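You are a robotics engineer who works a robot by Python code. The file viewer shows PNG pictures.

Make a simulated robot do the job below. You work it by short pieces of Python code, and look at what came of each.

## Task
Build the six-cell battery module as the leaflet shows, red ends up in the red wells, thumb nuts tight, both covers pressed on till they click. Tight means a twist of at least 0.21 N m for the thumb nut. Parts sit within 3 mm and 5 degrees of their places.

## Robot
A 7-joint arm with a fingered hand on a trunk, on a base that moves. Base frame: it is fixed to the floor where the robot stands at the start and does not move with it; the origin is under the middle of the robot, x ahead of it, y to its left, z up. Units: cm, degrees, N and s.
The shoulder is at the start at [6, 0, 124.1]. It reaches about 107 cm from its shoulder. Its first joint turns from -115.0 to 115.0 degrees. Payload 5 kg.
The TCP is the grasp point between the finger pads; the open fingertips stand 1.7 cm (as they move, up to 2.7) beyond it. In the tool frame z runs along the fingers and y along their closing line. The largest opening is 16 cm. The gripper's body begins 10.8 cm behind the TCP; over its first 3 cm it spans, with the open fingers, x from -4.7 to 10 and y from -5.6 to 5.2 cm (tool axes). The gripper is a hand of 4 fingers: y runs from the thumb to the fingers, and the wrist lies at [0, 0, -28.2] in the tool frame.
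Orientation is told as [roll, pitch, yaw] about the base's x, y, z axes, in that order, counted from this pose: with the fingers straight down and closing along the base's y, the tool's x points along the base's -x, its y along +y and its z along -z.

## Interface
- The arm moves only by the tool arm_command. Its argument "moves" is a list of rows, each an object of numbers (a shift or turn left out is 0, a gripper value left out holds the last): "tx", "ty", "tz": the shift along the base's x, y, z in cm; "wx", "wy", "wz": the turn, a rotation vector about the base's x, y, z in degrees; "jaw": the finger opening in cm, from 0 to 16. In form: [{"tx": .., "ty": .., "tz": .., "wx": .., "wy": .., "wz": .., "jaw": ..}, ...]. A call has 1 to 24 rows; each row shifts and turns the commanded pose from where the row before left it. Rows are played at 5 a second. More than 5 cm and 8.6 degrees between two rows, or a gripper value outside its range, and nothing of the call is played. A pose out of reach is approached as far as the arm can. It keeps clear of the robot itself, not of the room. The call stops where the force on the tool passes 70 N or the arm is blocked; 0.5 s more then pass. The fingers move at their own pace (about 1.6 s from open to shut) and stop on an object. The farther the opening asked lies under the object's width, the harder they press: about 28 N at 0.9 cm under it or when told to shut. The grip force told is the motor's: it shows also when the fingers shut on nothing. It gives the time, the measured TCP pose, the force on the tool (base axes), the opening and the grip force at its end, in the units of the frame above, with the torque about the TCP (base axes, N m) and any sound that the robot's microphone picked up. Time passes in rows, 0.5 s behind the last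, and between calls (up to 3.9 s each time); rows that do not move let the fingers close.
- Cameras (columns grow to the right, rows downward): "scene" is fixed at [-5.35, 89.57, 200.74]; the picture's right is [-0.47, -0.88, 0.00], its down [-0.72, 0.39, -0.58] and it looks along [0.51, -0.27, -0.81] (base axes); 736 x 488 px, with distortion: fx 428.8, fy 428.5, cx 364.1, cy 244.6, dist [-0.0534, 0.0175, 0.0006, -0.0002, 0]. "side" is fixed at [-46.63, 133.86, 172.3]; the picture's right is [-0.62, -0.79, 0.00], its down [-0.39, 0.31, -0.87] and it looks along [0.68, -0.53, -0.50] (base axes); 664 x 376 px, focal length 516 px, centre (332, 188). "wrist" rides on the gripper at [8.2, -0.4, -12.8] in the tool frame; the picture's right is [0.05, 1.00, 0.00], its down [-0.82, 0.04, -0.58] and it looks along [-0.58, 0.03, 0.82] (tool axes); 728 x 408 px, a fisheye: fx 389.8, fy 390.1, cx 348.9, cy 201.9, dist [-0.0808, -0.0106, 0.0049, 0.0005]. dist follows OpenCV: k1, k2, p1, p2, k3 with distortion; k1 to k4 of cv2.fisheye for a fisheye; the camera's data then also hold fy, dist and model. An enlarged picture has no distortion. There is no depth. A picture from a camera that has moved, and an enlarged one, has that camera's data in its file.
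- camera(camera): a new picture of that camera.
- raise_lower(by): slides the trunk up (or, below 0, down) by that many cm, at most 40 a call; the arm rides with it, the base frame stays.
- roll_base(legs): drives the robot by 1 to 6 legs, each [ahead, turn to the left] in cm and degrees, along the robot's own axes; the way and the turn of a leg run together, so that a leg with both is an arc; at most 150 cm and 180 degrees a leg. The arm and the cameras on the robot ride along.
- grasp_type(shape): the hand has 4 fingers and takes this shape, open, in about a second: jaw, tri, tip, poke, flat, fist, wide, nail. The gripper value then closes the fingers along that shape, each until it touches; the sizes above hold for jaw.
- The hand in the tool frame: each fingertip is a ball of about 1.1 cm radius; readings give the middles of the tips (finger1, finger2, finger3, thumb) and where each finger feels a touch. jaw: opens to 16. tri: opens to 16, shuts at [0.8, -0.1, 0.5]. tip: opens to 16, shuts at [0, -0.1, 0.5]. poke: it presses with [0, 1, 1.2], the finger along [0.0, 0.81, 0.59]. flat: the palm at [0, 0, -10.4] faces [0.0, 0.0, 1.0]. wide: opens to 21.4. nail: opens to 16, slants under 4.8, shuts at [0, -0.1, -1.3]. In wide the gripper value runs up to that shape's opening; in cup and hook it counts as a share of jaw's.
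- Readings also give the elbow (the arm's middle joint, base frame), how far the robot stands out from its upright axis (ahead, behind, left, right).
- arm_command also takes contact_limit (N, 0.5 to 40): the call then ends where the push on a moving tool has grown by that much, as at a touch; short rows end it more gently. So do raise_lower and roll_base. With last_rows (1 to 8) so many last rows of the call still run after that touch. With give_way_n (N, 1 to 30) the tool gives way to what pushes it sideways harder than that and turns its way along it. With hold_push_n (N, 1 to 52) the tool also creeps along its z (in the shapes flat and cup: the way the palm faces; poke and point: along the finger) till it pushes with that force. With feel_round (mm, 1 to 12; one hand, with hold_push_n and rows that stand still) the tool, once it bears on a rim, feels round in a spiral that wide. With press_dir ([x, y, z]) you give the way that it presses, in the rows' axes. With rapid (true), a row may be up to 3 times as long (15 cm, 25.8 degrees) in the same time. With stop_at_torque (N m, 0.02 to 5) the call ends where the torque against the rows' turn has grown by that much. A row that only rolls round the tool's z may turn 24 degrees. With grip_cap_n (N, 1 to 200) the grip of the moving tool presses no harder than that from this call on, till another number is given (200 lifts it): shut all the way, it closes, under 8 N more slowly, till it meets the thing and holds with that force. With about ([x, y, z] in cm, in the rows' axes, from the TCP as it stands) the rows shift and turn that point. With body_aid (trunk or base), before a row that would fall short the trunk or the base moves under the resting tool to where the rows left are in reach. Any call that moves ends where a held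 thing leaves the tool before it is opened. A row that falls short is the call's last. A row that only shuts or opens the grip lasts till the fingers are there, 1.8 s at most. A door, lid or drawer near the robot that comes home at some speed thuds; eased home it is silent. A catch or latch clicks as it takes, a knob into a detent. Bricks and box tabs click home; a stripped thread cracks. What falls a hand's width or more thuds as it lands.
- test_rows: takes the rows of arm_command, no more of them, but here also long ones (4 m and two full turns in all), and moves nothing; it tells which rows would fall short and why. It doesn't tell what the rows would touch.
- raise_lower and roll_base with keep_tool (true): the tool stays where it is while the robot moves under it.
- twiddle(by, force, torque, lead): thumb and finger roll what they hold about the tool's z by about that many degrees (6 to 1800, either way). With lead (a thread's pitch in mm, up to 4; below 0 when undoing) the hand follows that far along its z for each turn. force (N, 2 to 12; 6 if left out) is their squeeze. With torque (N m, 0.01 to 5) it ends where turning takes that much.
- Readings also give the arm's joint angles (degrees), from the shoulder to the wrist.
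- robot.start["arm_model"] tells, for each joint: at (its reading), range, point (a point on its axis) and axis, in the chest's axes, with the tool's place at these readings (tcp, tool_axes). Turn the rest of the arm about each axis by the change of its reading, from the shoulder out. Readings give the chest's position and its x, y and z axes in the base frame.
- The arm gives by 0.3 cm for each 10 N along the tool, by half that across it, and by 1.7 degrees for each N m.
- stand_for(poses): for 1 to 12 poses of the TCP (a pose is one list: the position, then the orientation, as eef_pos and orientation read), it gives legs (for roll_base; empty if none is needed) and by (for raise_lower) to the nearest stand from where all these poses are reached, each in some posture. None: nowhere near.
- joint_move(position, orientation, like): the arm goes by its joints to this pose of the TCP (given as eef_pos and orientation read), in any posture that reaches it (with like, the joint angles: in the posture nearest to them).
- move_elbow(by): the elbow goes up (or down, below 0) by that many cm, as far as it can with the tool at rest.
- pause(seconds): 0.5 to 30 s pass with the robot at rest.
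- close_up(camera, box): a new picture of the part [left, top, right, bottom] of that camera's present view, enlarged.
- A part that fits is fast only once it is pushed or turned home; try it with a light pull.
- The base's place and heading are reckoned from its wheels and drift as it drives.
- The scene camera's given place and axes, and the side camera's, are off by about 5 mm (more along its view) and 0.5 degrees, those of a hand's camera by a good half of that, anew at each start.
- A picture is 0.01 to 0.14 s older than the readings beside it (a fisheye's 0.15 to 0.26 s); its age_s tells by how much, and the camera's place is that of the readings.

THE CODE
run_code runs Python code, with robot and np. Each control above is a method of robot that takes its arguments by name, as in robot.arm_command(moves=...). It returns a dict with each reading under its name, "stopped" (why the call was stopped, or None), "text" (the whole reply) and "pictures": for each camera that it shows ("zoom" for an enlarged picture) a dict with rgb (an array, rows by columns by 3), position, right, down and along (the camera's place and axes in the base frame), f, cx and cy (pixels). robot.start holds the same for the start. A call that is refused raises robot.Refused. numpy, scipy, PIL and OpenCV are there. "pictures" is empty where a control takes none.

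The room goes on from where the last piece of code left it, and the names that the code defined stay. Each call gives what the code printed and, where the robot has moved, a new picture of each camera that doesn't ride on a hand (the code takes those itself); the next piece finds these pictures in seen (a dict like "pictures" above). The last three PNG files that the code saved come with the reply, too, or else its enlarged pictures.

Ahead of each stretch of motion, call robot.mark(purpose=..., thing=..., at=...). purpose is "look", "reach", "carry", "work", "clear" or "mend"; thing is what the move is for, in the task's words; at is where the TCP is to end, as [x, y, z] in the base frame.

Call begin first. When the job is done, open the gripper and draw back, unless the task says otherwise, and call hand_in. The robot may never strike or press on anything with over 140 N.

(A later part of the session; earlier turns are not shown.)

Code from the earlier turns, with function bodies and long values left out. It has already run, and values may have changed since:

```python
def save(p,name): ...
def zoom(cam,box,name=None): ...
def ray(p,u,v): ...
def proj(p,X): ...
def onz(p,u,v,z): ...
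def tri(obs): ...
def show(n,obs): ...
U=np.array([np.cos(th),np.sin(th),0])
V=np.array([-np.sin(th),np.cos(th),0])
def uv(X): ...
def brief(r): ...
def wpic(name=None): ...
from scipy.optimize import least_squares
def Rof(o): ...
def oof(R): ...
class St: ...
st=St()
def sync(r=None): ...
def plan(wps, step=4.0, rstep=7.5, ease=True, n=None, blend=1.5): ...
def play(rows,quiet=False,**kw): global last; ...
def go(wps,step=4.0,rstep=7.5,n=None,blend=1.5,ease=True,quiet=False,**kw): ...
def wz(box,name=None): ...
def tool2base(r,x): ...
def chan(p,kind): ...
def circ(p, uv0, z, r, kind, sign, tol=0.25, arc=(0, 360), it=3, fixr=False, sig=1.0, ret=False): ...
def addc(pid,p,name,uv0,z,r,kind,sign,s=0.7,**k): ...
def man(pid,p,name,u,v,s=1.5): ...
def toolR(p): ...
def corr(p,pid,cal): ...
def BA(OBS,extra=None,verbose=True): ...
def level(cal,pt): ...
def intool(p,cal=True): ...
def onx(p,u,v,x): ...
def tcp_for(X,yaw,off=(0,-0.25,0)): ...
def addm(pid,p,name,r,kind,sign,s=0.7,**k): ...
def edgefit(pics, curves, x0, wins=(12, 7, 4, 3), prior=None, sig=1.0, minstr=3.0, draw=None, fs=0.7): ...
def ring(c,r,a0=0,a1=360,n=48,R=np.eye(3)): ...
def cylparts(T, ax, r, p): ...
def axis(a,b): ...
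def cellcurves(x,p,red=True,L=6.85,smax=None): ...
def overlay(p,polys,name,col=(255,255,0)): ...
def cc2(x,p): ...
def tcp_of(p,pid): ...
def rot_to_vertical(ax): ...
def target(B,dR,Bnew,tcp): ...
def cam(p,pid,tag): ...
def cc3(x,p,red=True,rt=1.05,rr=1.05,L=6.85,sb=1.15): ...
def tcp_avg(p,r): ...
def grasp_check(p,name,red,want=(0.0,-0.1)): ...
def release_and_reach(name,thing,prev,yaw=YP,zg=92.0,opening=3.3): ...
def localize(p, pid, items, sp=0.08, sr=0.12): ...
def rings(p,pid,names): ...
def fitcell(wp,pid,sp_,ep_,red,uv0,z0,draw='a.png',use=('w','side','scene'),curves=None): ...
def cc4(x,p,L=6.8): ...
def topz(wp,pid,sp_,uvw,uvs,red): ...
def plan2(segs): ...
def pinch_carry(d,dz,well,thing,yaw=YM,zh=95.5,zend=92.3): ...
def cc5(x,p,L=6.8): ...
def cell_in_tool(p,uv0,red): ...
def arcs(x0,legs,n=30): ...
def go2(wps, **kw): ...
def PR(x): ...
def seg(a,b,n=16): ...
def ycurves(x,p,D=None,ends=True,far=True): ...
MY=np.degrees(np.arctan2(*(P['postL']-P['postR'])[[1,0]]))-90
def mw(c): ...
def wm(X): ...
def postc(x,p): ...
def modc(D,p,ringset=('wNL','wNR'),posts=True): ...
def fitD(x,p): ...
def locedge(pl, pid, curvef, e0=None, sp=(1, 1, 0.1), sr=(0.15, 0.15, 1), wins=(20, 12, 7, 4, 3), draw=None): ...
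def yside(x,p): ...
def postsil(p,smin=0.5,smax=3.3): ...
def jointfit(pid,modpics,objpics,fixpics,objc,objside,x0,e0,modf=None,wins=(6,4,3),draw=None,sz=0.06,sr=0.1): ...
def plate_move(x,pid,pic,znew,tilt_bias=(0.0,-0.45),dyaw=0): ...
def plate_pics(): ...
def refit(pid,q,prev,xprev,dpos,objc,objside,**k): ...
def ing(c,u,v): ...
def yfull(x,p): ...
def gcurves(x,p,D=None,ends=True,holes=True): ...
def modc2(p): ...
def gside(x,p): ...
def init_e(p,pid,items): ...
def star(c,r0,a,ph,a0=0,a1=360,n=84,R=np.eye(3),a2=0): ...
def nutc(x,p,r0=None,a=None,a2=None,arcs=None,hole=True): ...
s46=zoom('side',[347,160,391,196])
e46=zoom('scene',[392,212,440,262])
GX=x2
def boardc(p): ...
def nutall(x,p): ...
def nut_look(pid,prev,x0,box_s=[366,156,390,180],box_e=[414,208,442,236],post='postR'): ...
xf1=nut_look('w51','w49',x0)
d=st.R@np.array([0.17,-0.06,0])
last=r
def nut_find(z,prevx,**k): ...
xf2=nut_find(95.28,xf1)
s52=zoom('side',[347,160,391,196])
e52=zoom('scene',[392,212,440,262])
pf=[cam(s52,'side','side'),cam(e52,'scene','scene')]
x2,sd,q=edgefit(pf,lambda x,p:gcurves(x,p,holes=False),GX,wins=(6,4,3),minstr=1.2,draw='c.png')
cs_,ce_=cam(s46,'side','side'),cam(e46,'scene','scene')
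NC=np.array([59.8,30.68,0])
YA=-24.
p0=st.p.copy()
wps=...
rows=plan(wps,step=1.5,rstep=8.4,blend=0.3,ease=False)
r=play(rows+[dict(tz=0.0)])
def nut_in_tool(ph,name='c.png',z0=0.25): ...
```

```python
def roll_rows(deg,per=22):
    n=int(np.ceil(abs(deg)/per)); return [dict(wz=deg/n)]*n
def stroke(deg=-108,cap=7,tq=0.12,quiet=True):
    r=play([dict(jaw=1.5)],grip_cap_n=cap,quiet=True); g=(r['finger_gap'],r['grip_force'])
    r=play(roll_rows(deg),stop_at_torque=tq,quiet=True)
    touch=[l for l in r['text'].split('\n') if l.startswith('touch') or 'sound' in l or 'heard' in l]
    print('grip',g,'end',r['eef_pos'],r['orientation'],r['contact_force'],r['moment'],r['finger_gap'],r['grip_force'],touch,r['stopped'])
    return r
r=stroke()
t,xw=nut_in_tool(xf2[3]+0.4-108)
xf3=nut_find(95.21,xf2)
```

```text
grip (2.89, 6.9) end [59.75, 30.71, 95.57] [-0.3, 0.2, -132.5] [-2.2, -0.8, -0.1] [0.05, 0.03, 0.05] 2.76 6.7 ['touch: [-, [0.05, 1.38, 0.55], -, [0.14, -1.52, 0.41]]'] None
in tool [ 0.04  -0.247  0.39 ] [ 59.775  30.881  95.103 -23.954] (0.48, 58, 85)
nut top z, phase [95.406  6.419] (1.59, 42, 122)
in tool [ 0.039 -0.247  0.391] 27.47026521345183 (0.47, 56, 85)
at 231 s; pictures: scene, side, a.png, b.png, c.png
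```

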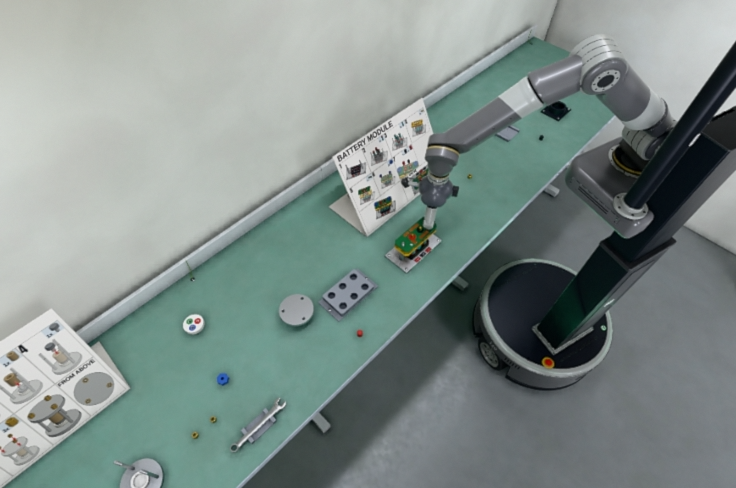

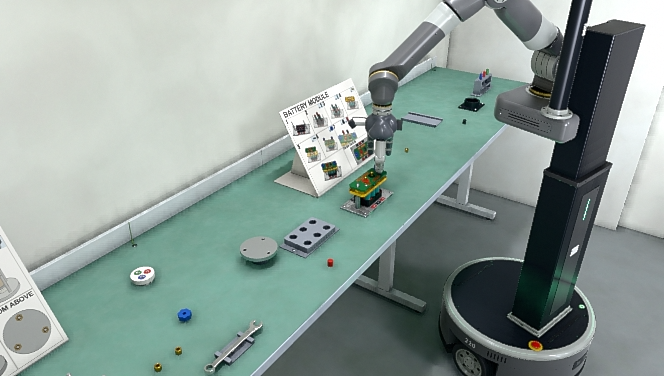

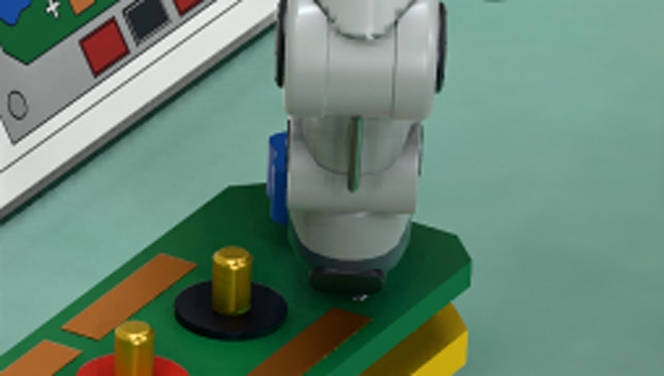

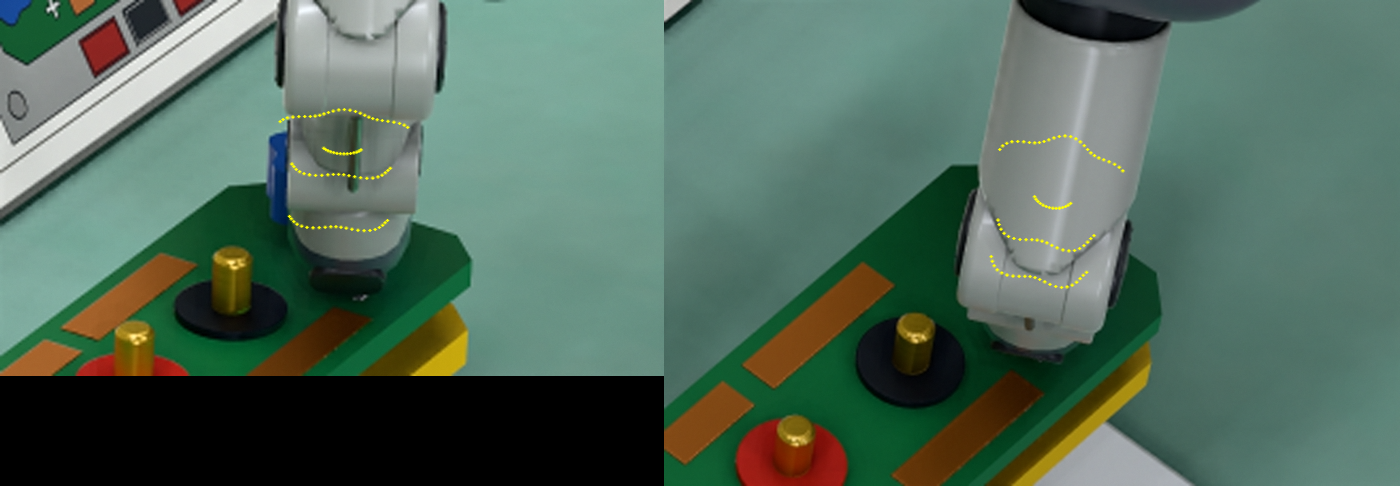

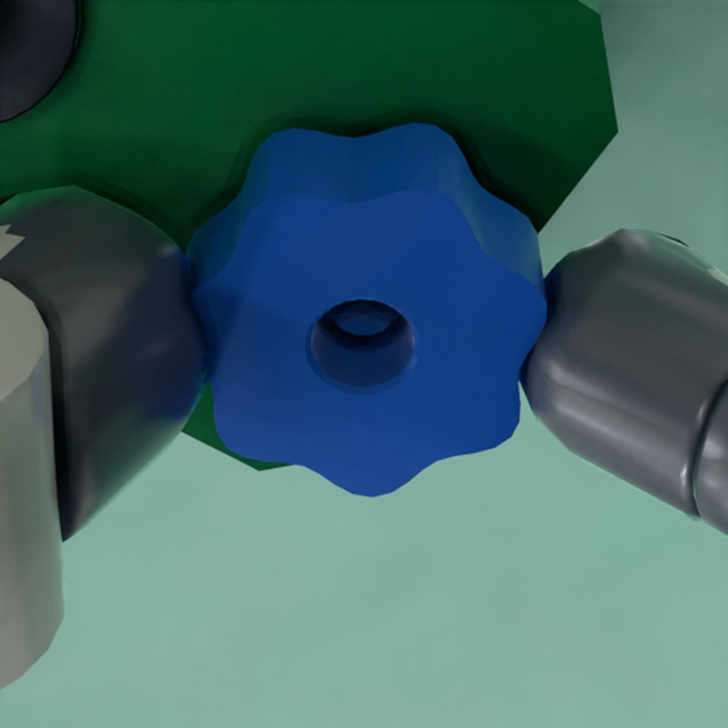

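```python
def rewind(yaw_to,dz=-0.04,dxy=(0,0),opening=4.0):
    back=(yaw_to-oof(st.R)[2])%360
    return [dict(jaw=opening)]+roll_rows(back)+[dict(tx=float(dxy[0]),ty=float(dxy[1]),tz=float(dz))]
def stroke2(yaw_to,deg,dz=-0.04,dxy=(0,0),cap=7,tq=0.12):
    r=play(rewind(yaw_to,dz,dxy)+[dict(jaw=1.5)],grip_cap_n=cap,quiet=True); g=(r['finger_gap'],r['grip_force'],r['contact_force'],r['stopped'])
    r=play(roll_rows(deg),stop_at_torque=tq,quiet=True)
    touch=[l for l in r['text'].split('\n') if l.startswith('touch') or 'sound' in l or 'heard' in l]
    print('grip',g,'\n  end',r['eef_pos'],r['orientation'],r['contact_force'],r['moment'],r['finger_gap'],r['grip_force'],touch,r['stopped'])
    return r
for i in range(6):
    r=stroke2(YA,-108,dz=-0.15 if i==0 else -0.03,dxy=(-0.04,0.08) if i==0 else (0,0))
    if r['stopped'] or abs(r['moment'][2])>0.11: break
t,xw=nut_in_tool(0)
```

```text
grip (2.97, 7.1, [0.6, 1.9, 0.1], None) 
  end [59.79, 30.68, 95.38] [-0.4, 0.1, -132.3] [0.3, 2.5, 0.9] [0.0, 0.0, 0.03] 2.91 7.0 ['touch: [-, [0.0, 1.54, 0.57], -, [0.0, -1.57, 0.42]]'] None
grip (2.73, 6.8, [1.6, 2.3, -0.5], None) 
  end [59.81, 30.65, 95.35] [-0.3, -0.2, -132.4] [-1.3, 3.4, -1.2] [0.0, 0.01, 0.03] 2.65 6.9 ['touch: [-, [0.01, 1.42, 0.61], -, [0.02, -1.53, 0.34]]'] None
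grip (2.68, 6.9, [-0.2, 2.5, 0.0], None) 
  end [59.75, 30.63, 95.22] [-0.4, -0.1, -132.7] [-3.7, 0.8, -0.4] [0.05, 0.08, 0.05] 2.59 6.9 ['touch: [-, [-0.01, 1.38, 0.55], -, [0.02, -1.84, 0.72]]'] None
grip (2.71, 6.9, [0.8, 1.6, -0.6], None) 
  end [59.65, 30.53, 95.28] [-0.3, 0.0, -132.4] [-0.8, 2.5, -0.2] [0.02, 0.0, 0.03] 2.71 6.9 ['touch: [-, [-0.08, 1.36, 0.62], -, [-0.08, -1.69, 0.39]]'] None
grip (4.46, 6.9, [11.3, 2.4, -1.3], None) 
  end [59.59, 30.69, 95.24] [-0.3, 0.2, -132.5] [-4.2, 0.3, 0.1] [0.01, -0.01, 0.06] 3.2 7.1 ['touch: [-, [0.16, 1.59, 0.59], -, [0.24, -1.56, 0.32]]'] None
grip (2.9, 6.8, [0.7, 1.7, -0.1], None) 
  end [59.35, 29.89, 95.16] [-0.7, -1.1, -107.9] [-0.4, -6.1, -1.5] [-0.01, 0.06, 0.06] 2.84 6.7 ['touch: [-, [0.39, 1.62, 0.61], -, [0.76, -3.16, 1.92]]'] stopped in row 5: the torque grew by the amount asked; the commanded pose is now the measured one
in tool [ 0.921  0.026 -1.188] [59.757 30.876 96.192 40.058] (0.36, 25, 31)
at 267 s; pictures: scene, side, c.png
```

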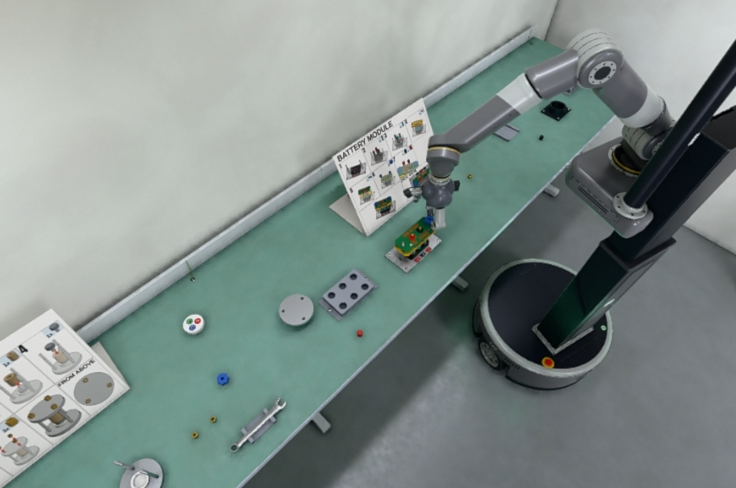

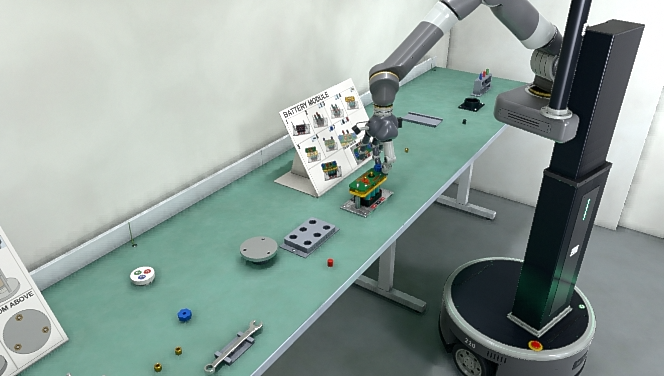

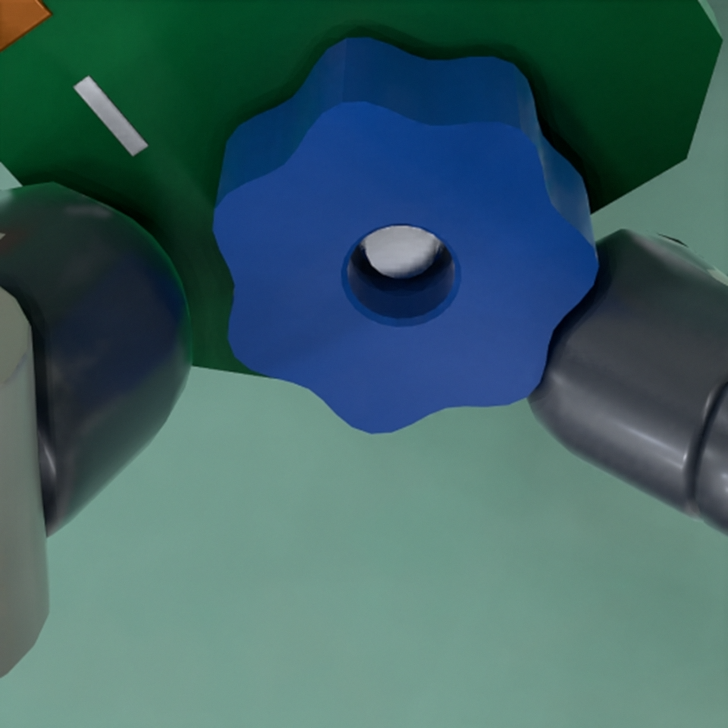

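```python
robot.mark(purpose='mend',thing='right thumb nut',at=[59.78,30.68,95.45])
print(st.p,oof(st.R))
r=play([dict(jaw=4.2,tz=0.35)]+plan([([59.78,30.68,95.15],[0,0,-100])],n=2),quiet=True)
print(st.p,oof(st.R))
r=play(roll_rows(YA-oof(st.R)[2])+[dict(tz=0.0),dict(tz=0.0)])
xf3=nut_find(95.02,xf2)
s53=zoom('side',[347,160,391,196]); e53=zoom('scene',[392,212,440,262])
x2,sd,q=edgefit([cam(s53,'side','side'),cam(e53,'scene','scene')],lambda x,p:gcurves(x,p,holes=False),GX,wins=(6,4,3),minstr=1.2); print(x2,wm(x2[:3]),x2[3]-MY,q)
```

```text
[59.35 29.89 95.16] [  -0.7   -1.1 -107.9]
[59.78 30.68 95.5 ] [   0.    0. -100.]
{'stopped': None, 'time_s': 269.4, 'eef_pos': [59.87, 31.1, 95.58], 'orientation': [0.5, 0.5, -23.7], 'contact_force': [-0.1, -0.2, -0.1], 'moment': [-0.03, -0.03, 0.02], 'finger_gap': 4.17, 'grip_force': 0.0, 'fingertips': [[3.06, 12.08, -1.24], [-0.04, 3.14, 0.54], [-3.06, 12.38, -1.45], [-0.03, -3.39, 0.4]], 'joint angles': [-58.5, 45.5, 14.2, 90.6, -27.6, 52.5, -0.6]}
  > mean force: [0.28, -0.11, -0.34]
  > joints allow a turn about the tool's z of: [220.0, -190.0]
  meas-cmd [0.09 0.42 0.08] [0.659 0.255 0.298]
nut top z, phase [95.023 42.59 ] (0.29, 146, 170)
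in tool [-0.103 -0.534  0.585] 43.746261986827236 (0.25, 72, 85)
[58.691 36.621 93.328 17.597  0.19   0.698] [ 0.004  0.069 93.328] -0.07015776788594508 (0.51, 299, 406)
at 269 s; pictures: scene, side, a.png, b.png, c.png
```

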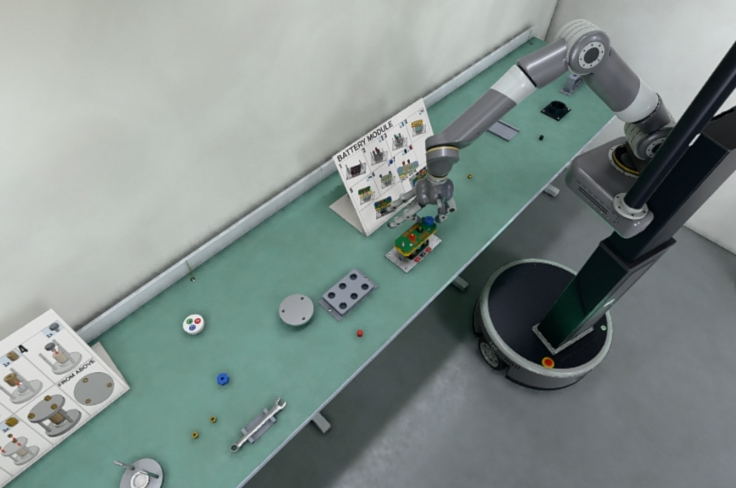

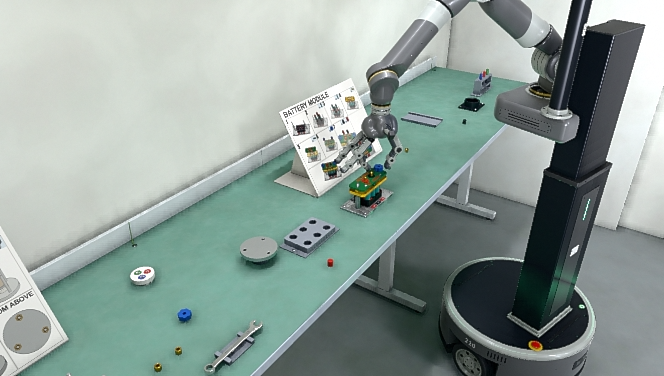

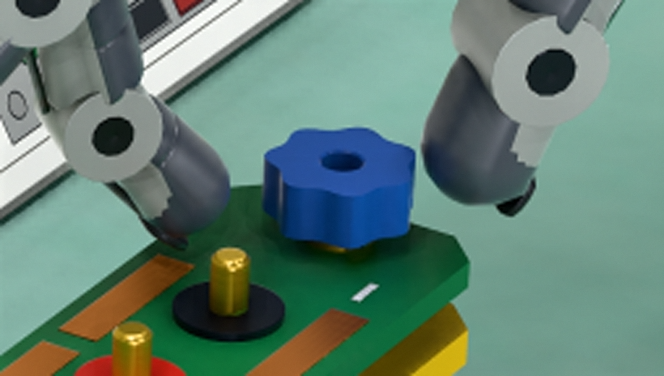

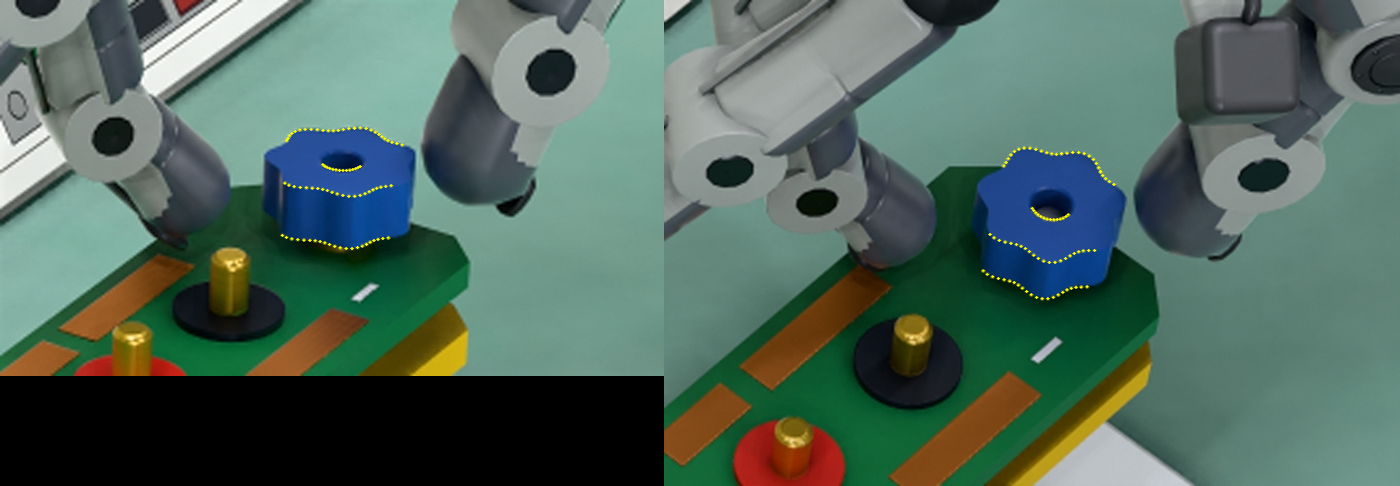

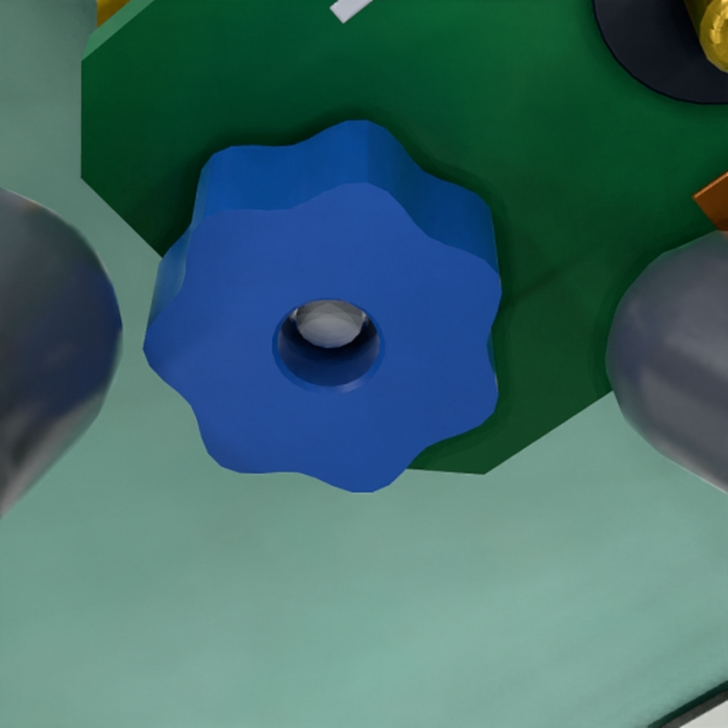

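```python
robot.mark(purpose='work',thing='right thumb nut',at=[59.76,30.66,95.42])
sync(); t=np.array([-0.103,-0.534,0.585])
p1=st.p+st.R@np.array([t[0],t[1]+0.1,t[2]-0.43]); print(p1)
r=play(plan([(p1,[0,0,YA])],n=1)+[dict(tz=0.0)],quiet=True); print(r['eef_pos'],r['orientation'])
r=stroke(-108)
if not r['stopped'] and abs(r['moment'][2])<0.11 and np.linalg.norm(r['contact_force'])<5:
    r=stroke2(YA,-108,dz=0)
t,xw=nut_in_tool(0)
```

```text
[59.789 30.663 95.42 ]
[59.89, 30.59, 95.36] [-0.2, 0.1, -24.3]
grip (2.88, 6.8) end [59.66, 30.62, 95.33] [-0.4, -0.1, -132.3] [-3.1, -1.7, 1.1] [-0.01, 0.03, 0.08] 2.69 7.2 ['touch: [-, [0.07, 1.54, 0.63], -, [0.18, -1.5, 0.37]]'] None
grip (2.84, 6.9, [-0.2, 1.4, 0.0], None) 
  end [59.69, 30.53, 95.31] [-0.4, -0.2, -132.2] [-4.0, -0.5, 0.6] [0.0, 0.01, 0.1] 2.77 6.9 ['touch: [-, [0.19, 1.38, 0.64], -, [0.2, -1.51, 0.4]]'] None
in tool [ 0.145 -0.263  0.36 ] [ 59.674  30.879  94.813 -22.439] (0.26, 71, 85)
at 278 s; pictures: scene, side, c.png
```

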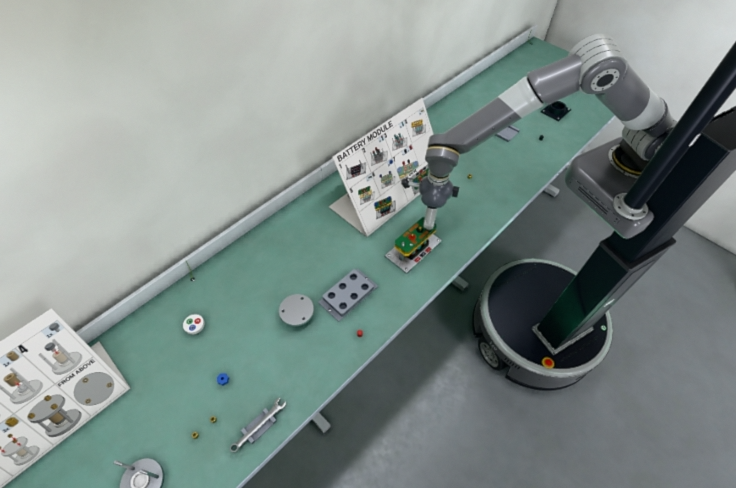

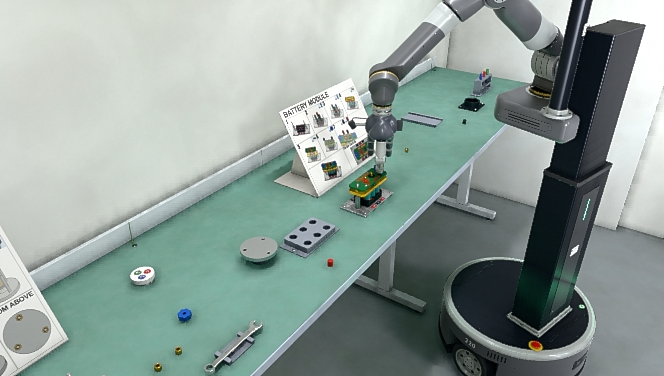

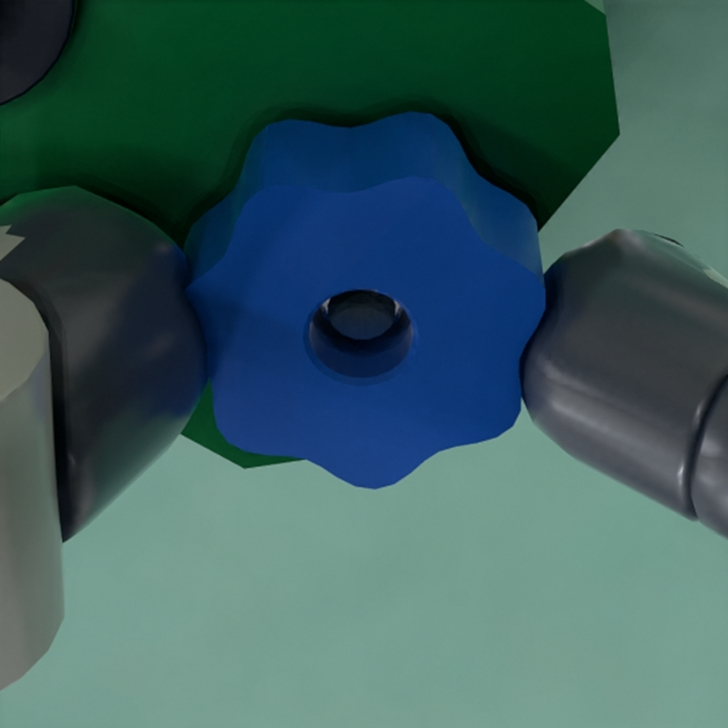

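```python
r=play(rewind(YA,0.0)+[dict(jaw=1.5)],grip_cap_n=10)
t,xw0=nut_in_tool(0,'a.png')
r=play([dict(wz=-5.0)]*10,stop_at_torque=0.18)
t,xw=nut_in_tool(xw0[3]-30)
```

```text
{'stopped': None, 'time_s': 281.6, 'eef_pos': [59.88, 30.7, 95.21], 'orientation': [-0.2, -0.1, -23.9], 'contact_force': [1.1, 1.4, -0.4], 'moment': [0.03, 0.01, 0.03], 'finger_gap': 2.99, 'grip_force': 10.6, 'fingertips': [[3.03, 11.21, -0.41], [-0.03, 2.36, 0.6], [-2.99, 10.52, -0.14], [0.03, -2.57, 0.32]], 'joint angles': [-58.6, 45.6, 14.1, 90.9, -28.3, 53.1, 0.1]}
  > mean force: [0.47, 1.13, 0.27]
  > touch: [-, [-0.01, 1.64, 0.62], -, [0.05, -1.35, 0.29]]
  > joints allow a turn about the tool's z of: [220.0, -190.0]
  meas-cmd [ 0.091  0.037 -0.21 ] [-0.223 -0.01   0.1  ]
in tool [ 0.009 -0.082  0.321] [ 59.843  30.681  94.885 -20.611] (0.26, 70, 85)
{'stopped': None, 'time_s': 284.8, 'eef_pos': [59.9, 30.44, 95.35], 'orientation': [-0.2, -0.3, -74.0], 'contact_force': [0.1, -4.3, 1.3], 'moment': [-0.05, -0.02, 0.17], 'finger_gap': 2.73, 'grip_force': 10.3, 'fingertips': [[2.92, 9.5, 0.52], [0.03, 2.34, 0.6], [-2.97, 10.29, 0.19], [0.01, -2.51, 0.4]], 'joint angles': [-66.3, 44.6, 3.1, 91.2, -16.8, 52.1, 42.4]}
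  > touch: [-, [0.02, 1.49, 0.62], -, [0.11, -1.51, 0.43]]
  > joints allow a turn about the tool's z of: [170.0, -240.0]
  meas-cmd [ 0.111 -0.223 -0.07 ] [-0.344  0.11  -0.001]
in tool [-1.092  0.124  2.254] [ 60.525  29.417  93.006 -40.844] (1.19, 16, 37)
at 285 s; pictures: scene, side, a.png, c.png
```

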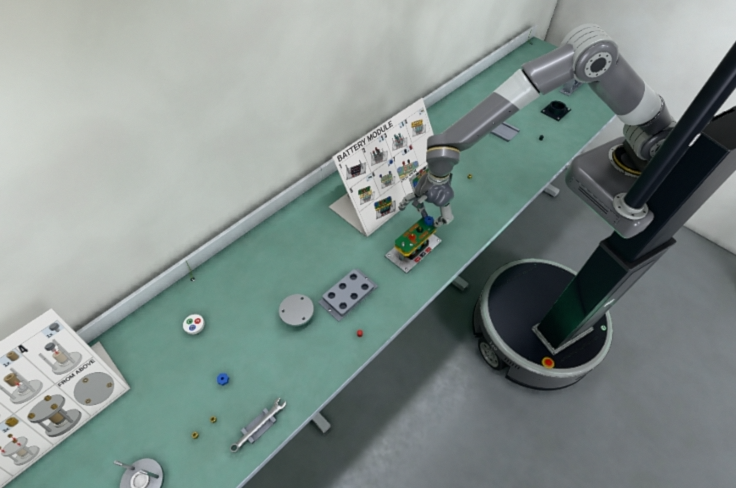

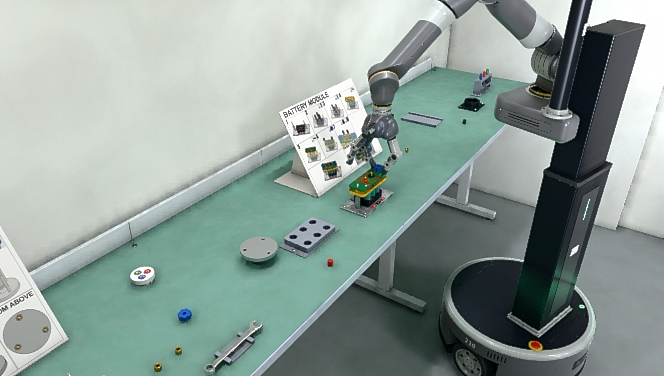

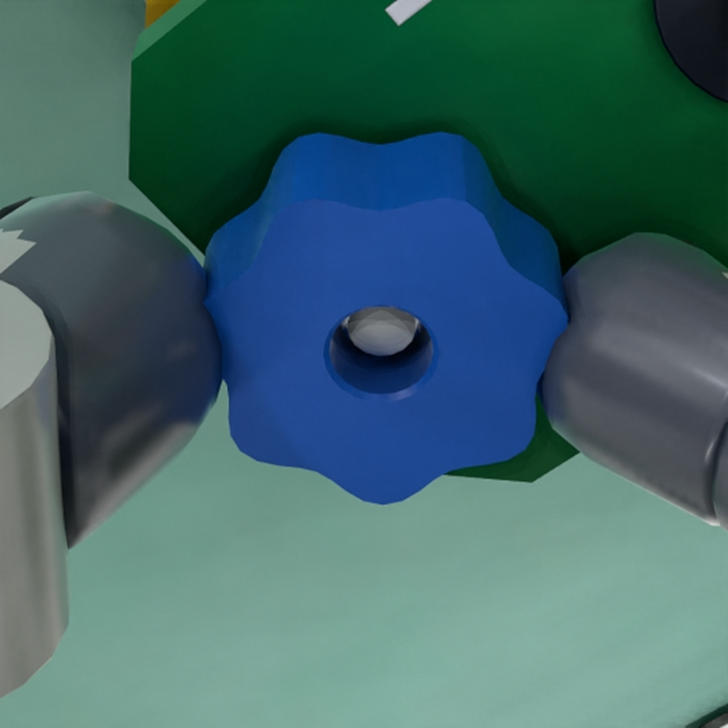

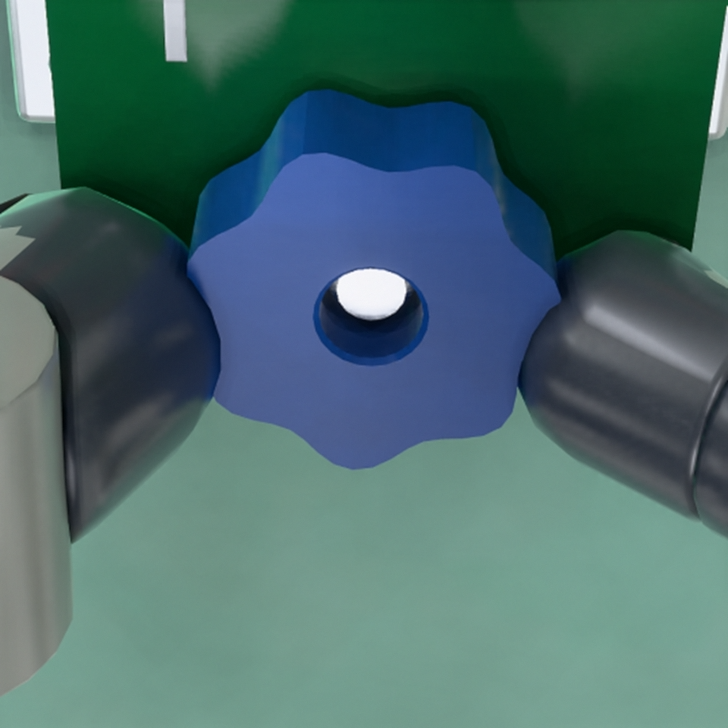

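```python
xf4=nut_find(94.95,xf2)
r=play(rewind(YA,-0.05,(0.03,0.05))+[dict(jaw=1.0)],grip_cap_n=22)
r=play([dict(tz=0.0)]*2)
t,xw0=nut_in_tool(-25,'a.png')
r=play([dict(wz=-2.0)]*18,stop_at_torque=0.28)
t,xw=nut_in_tool(xw0[3]-10,z0=0.3)
```

```text
nut top z, phase [95.001 26.062] (0.38, 139, 170)
in tool [0.099 0.097 0.157] 38.63604507672376 (0.79, 15, 26)
{'stopped': None, 'time_s': 288.0, 'eef_pos': [59.96, 30.82, 95.24], 'orientation': [-0.2, 0.1, -24.2], 'contact_force': [1.2, 2.7, 0.4], 'moment': [0.1, -0.03, -0.01], 'finger_gap': 2.63, 'grip_force': 22.1, 'fingertips': [[3.0, 11.11, -0.34], [0.03, 2.34, 0.6], [-3.08, 10.99, -0.26], [0.04, -2.45, 0.26]], 'joint angles': [-58.4, 45.7, 14.3, 90.8, -28.2, 53.1, 0.1]}
  > touch: [-, [-0.04, 1.44, 0.55], -, [0.0, -1.48, 0.31]]
  > joints allow a turn about the tool's z of: [220.0, -190.0]
  meas-cmd [ 0.141  0.107 -0.13 ] [-0.142  0.173 -0.2  ]
{'stopped': None, 'time_s': 288.7, 'eef_pos': [59.96, 30.82, 95.24], 'orientation': [-0.2, 0.1, -24.2], 'contact_force': [0.7, 1.9, 0.2], 'moment': [0.02, -0.05, -0.06], 'finger_gap': 2.63, 'grip_force': 22.3, 'fingertips': [[2.99, 9.89, 0.34], [0.03, 2.34, 0.6], [-2.98, 9.67, 0.41], [0.04, -2.45, 0.26]], 'joint angles': [-58.4, 45.7, 14.3, 90.8, -28.2, 53.1, 0.2]}
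  > mean force: [1.27, 1.91, 0.05]
  > touch: [-, [0.0, 1.46, 0.6], -, [0.02, -1.54, 0.3]]
  > joints allow a turn about the tool's z of: [220.0, -190.0]
  meas-cmd [ 0.141  0.107 -0.13 ] [-0.142  0.173 -0.2  ]
in tool [ 0.048 -0.137  0.361] [ 59.891  30.652  94.757 -24.538] (0.26, 71, 85)
{'stopped': 'stopped in row 12: the torque grew by the amount asked; the commanded pose is now the measured one', 'time_s': 293.9, 'eef_pos': [60.0, 30.64, 95.3], 'orientation': [0.1, 0.1, -44.3], 'contact_force': [1.8, -1.3, 0.8], 'moment': [0.05, -0.03, 0.12], 'finger_gap': 2.64, 'grip_force': 21.5, 'fingertips': [[2.98, 9.5, 0.39], [0.03, 2.34, 0.6], [-2.98, 9.58, 0.35], [0.05, -2.4, 0.37]], 'joint angles': [-61.5, 45.0, 9.9, 91.1, -23.6, 51.9, 17.6]}
  > touch: [-, [0.02, 1.59, 0.57], -, [0.09, -1.48, 0.31]]
  > joints allow a turn about the tool's z of: [200.0, -210.0]
  > stopped in row 12: the torque grew by the amount asked; the commanded pose is now the measured one
  meas-cmd [ 0.181 -0.073 -0.07 ] [ 0.141 -0.018 15.7  ]
in tool [ 0.095 -0.149  0.351] [ 59.983  30.657  94.765 -39.452] (0.27, 71, 85)
at 294 s; pictures: scene, side, b.png, a.png, c.png
```

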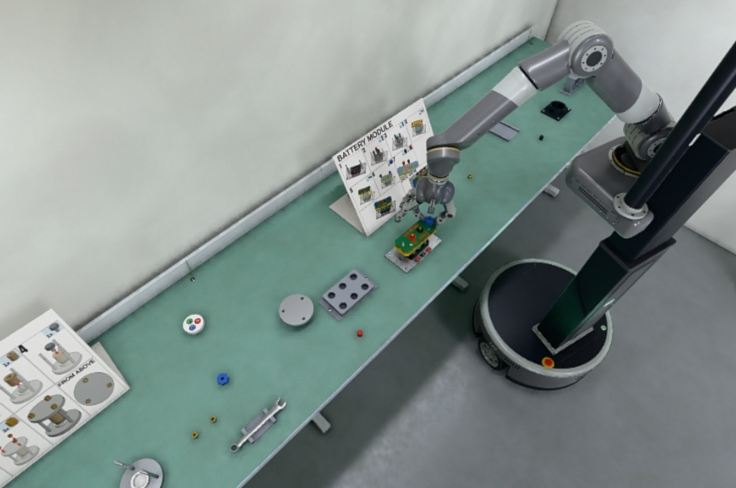

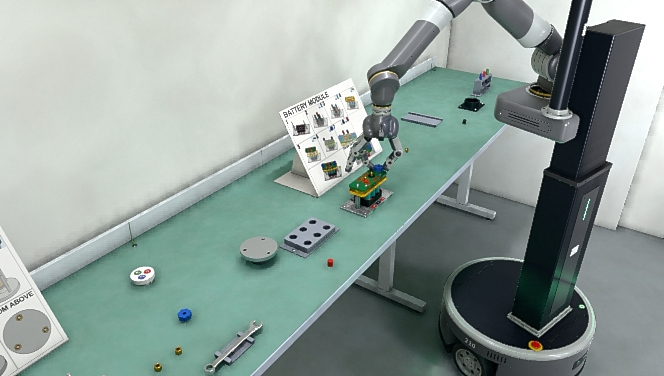

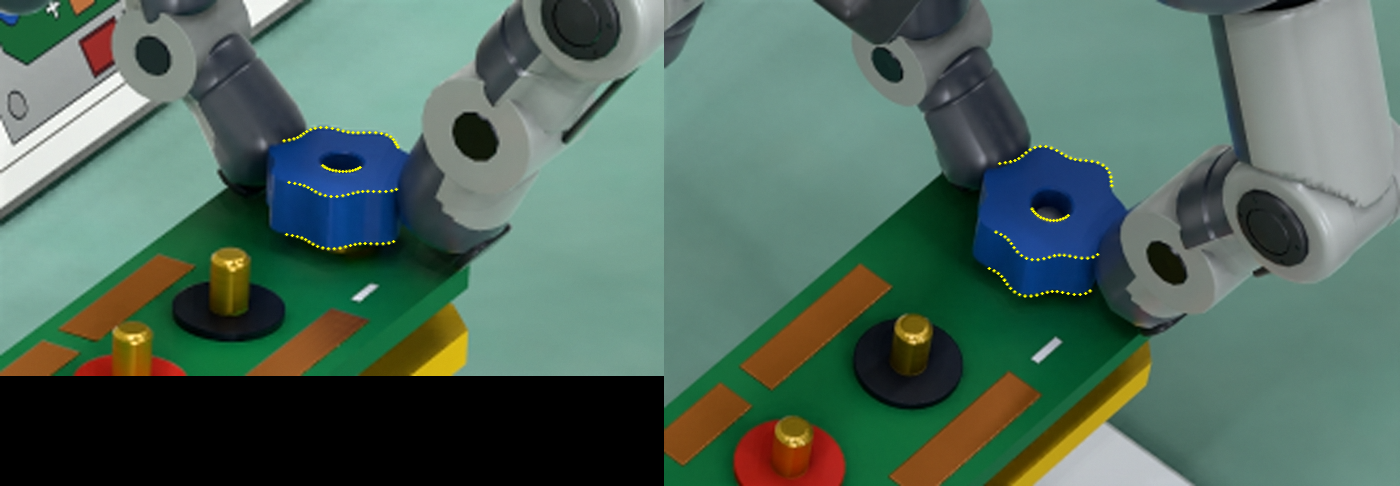

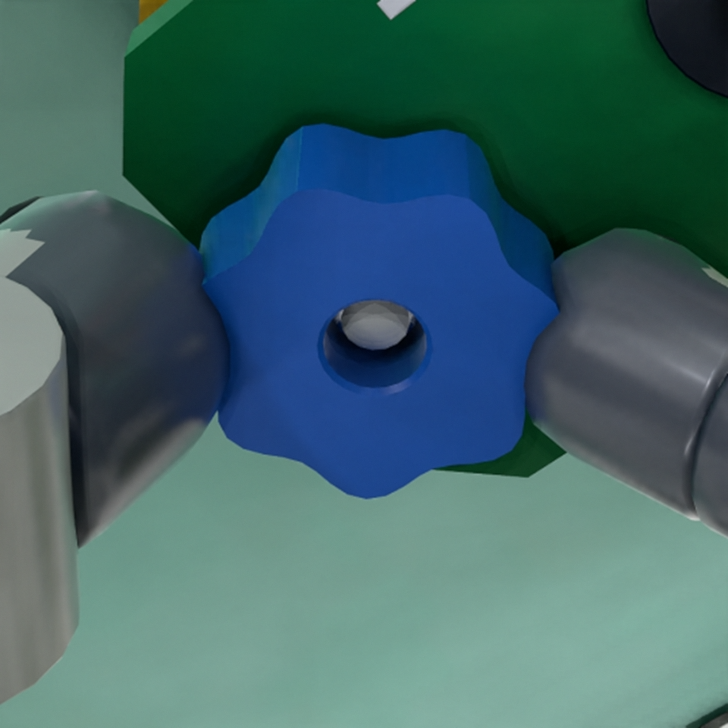

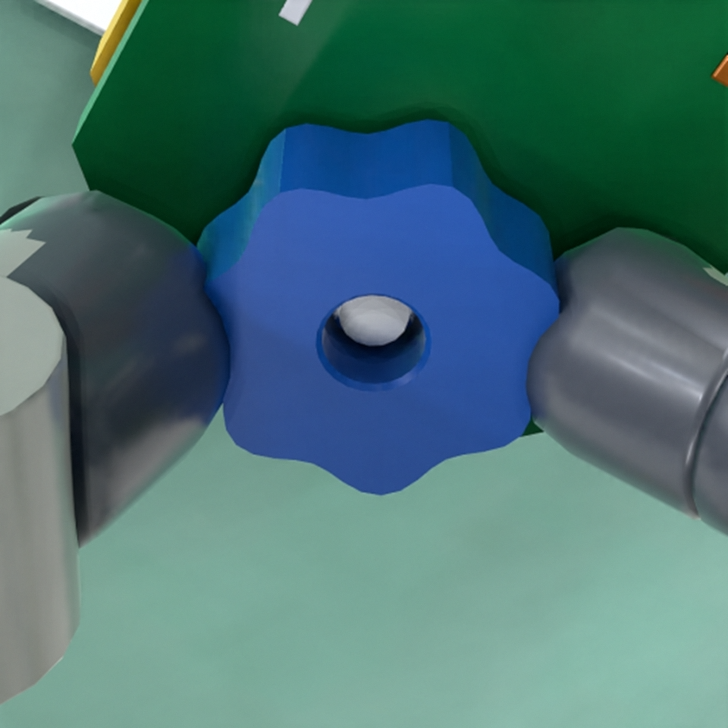

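```python
r=play([dict(wz=-2.0)]*6,stop_at_torque=0.26)
def read_torque(n=4):
    global last
    ms=[last['moment'][2]]
    for i in range(n):
        last=robot.pause(seconds=0.5); ms.append(last['moment'][2])
    print('Mz',ms,np.mean(ms),[l for l in last['text'].split('\n') if 'mean' in l or 'sound' in l]); return np.mean(ms)
m=read_torque(2)
t,xw=nut_in_tool(xw[3]-8,z0=0.3)
```

```text
{'stopped': None, 'time_s': 295.4, 'eef_pos': [59.99, 30.45, 95.3], 'orientation': [-0.2, -0.3, -56.3], 'contact_force': [3.9, -5.8, 0.8], 'moment': [0.03, -0.05, 0.31], 'finger_gap': 2.57, 'grip_force': 21.6, 'fingertips': [[2.98, 9.5, 0.39], [-0.07, 2.17, 0.61], [-2.98, 9.58, 0.35], [0.05, -2.4, 0.37]], 'joint angles': [-63.4, 44.9, 7.1, 91.0, -21.1, 52.2, 27.5]}
  > touch: [-, [0.07, 1.53, 0.64], -, [0.31, -1.48, 0.28]]
  > joints allow a turn about the tool's z of: [190.0, -220.0]
  meas-cmd [-0.01 -0.19  0.  ] [-0.499  0.028 -0.001]
Mz [0.31, 0.32, 0.3] 0.31 ['mean force: [3.49, -5.48, 0.81]']
in tool [ 0.34  -0.176  0.344] [ 59.843  30.671  94.848 -39.856] (0.25, 71, 85)
at 296 s; pictures: scene, side, c.png
```

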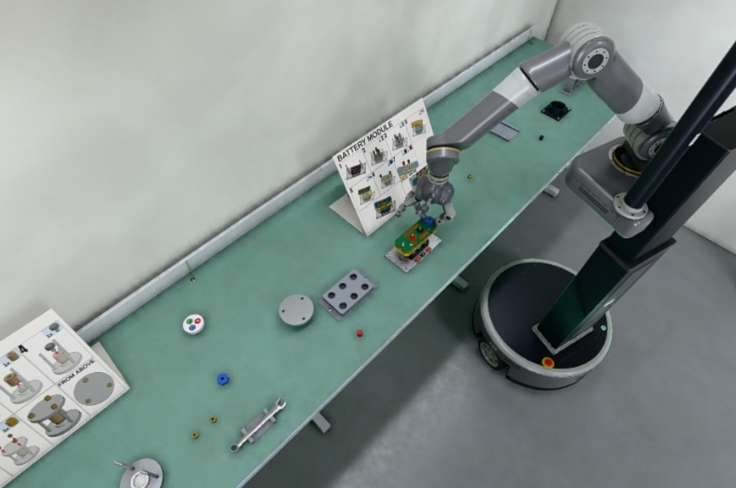

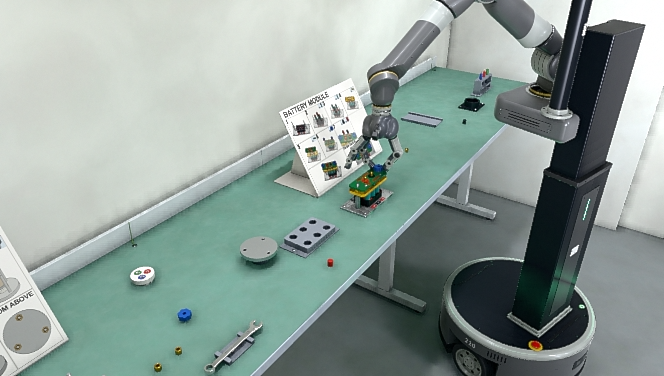

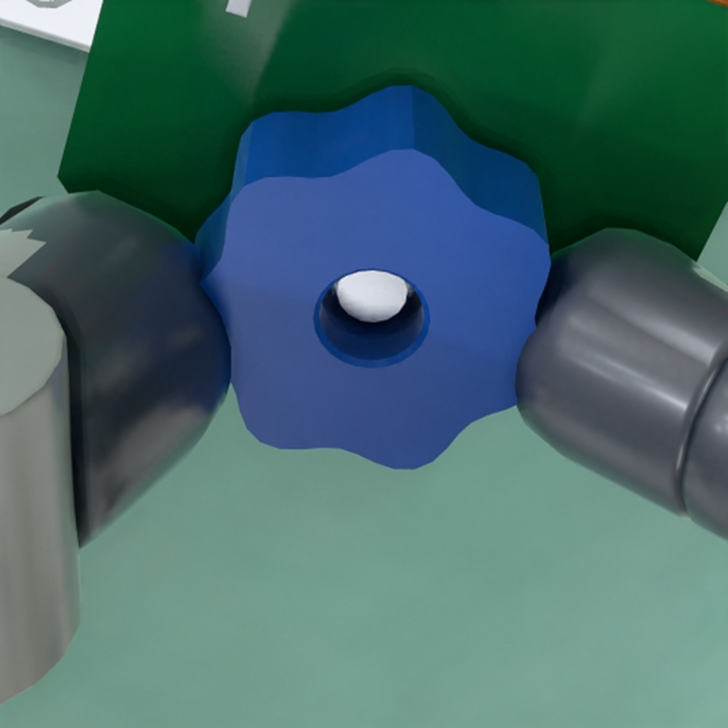

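```python
robot.mark(purpose='clear',thing='right thumb nut',at=[st.p[0],st.p[1],101])
r=play([dict(jaw=4.2)],quiet=True); sync()
r=go([([st.p[0],st.p[1],97.5],None),([st.p[0]-2.5,st.p[1]+3,102],[0,0,-45])],step=2.5)
xf5=nut_find(95.0,xf2)
x0=np.array(last['robot x, y, heading']); b0=[np.array([*x0[:2],0])@U,np.array([*x0[:2],0])@V,x0[2]-16.4]; print(b0)
h=uv(st.p)
for a1,L3,hend in ((100,10,30),(103,6,35),(105,8,25)):
    a3=hend-b0[2]-a1
    o=least_squares(lambda z:arcs(b0,[(z[0],a1),(z[1],0),(L3,a3)])[-1][:2]-[24,33],[-5,50]); legs=[(o.x[0],a1),(o.x[1],0),(L3,a3)]; A=arcs(b0,legs)
    sh=A[:,:2]+6*np.stack([np.cos(np.radians(A[:,2])),np.sin(np.radians(A[:,2]))],1); rel=np.degrees(np.arctan2(h[1]-sh[:,1],h[0]-sh[:,0]))-A[:,2]
    print(np.array(legs).round(1).tolist(),A[-1],A[:,0].max(),np.linalg.norm(A[:,:2]-[63,-32],axis=1).min(),np.linalg.norm(A[:,:2]-[62,68],axis=1).min(),rel.min(),rel.max(),np.linalg.norm(sh-h[:2],axis=1).max(),np.linalg.norm(sh[-1]-[73.1,88.2]))
```

```text
{'stopped': None, 'time_s': 300.2, 'eef_pos': [57.44, 33.73, 102.21], 'orientation': [0.0, 0.0, -46.0], 'contact_force': [0.7, -0.2, 0.5], 'moment': [-0.02, -0.01, 0.0], 'finger_gap': 4.34, 'grip_force': 0.1, 'fingertips': [[3.02, 12.51, -1.54], [-0.01, 3.24, 0.5], [-2.98, 12.39, -1.44], [0.03, -3.37, 0.42]], 'joint angles': [-64.8, 41.6, 10.0, 85.5, -25.0, 62.7, 17.5]}
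  > joints allow a turn about the tool's z of: [190.0, -210.0]
  meas-cmd [-0.1   0.3   0.21] [ 0. -0. -1.]
nut top z, phase [95.003 11.872] (0.49, 147, 170)
in tool [-0.54  -0.075  1.128] 14.488063521813137 (0.91, 18, 36)
[np.float64(24.724977282478225), np.float64(-34.71322944326754), np.float64(-15.299999999999999)]
[[-16.9, 100.0], [68.4, 0.0], [10.0, -54.7]] [24. 33. 30.] 24.175950840587877 38.90968443800513 51.66236541235799 -103.08294454464229 68.15389415735316 73.98822158273315 68.20841467216646
[[-8.8, 103.0], [67.2, 0.0], [6.0, -52.7]] [24. 33. 35.] 24.43913866720964 38.65141187029417 51.6623654123584 -110.43331119778802 68.28510671485871 67.1782863790857 68.05342448448906
[[-7.5, 105.0], [65.2, 0.0], [8.0, -64.7]] [24. 33. 25.] 24.482688739427946 38.60869628176699 51.6623654123579 -110.2905146914213 68.25501064793501 66.15158246049485 68.40987586087961
at 300 s; pictures: scene, side, a.png, b.png, c.png
```

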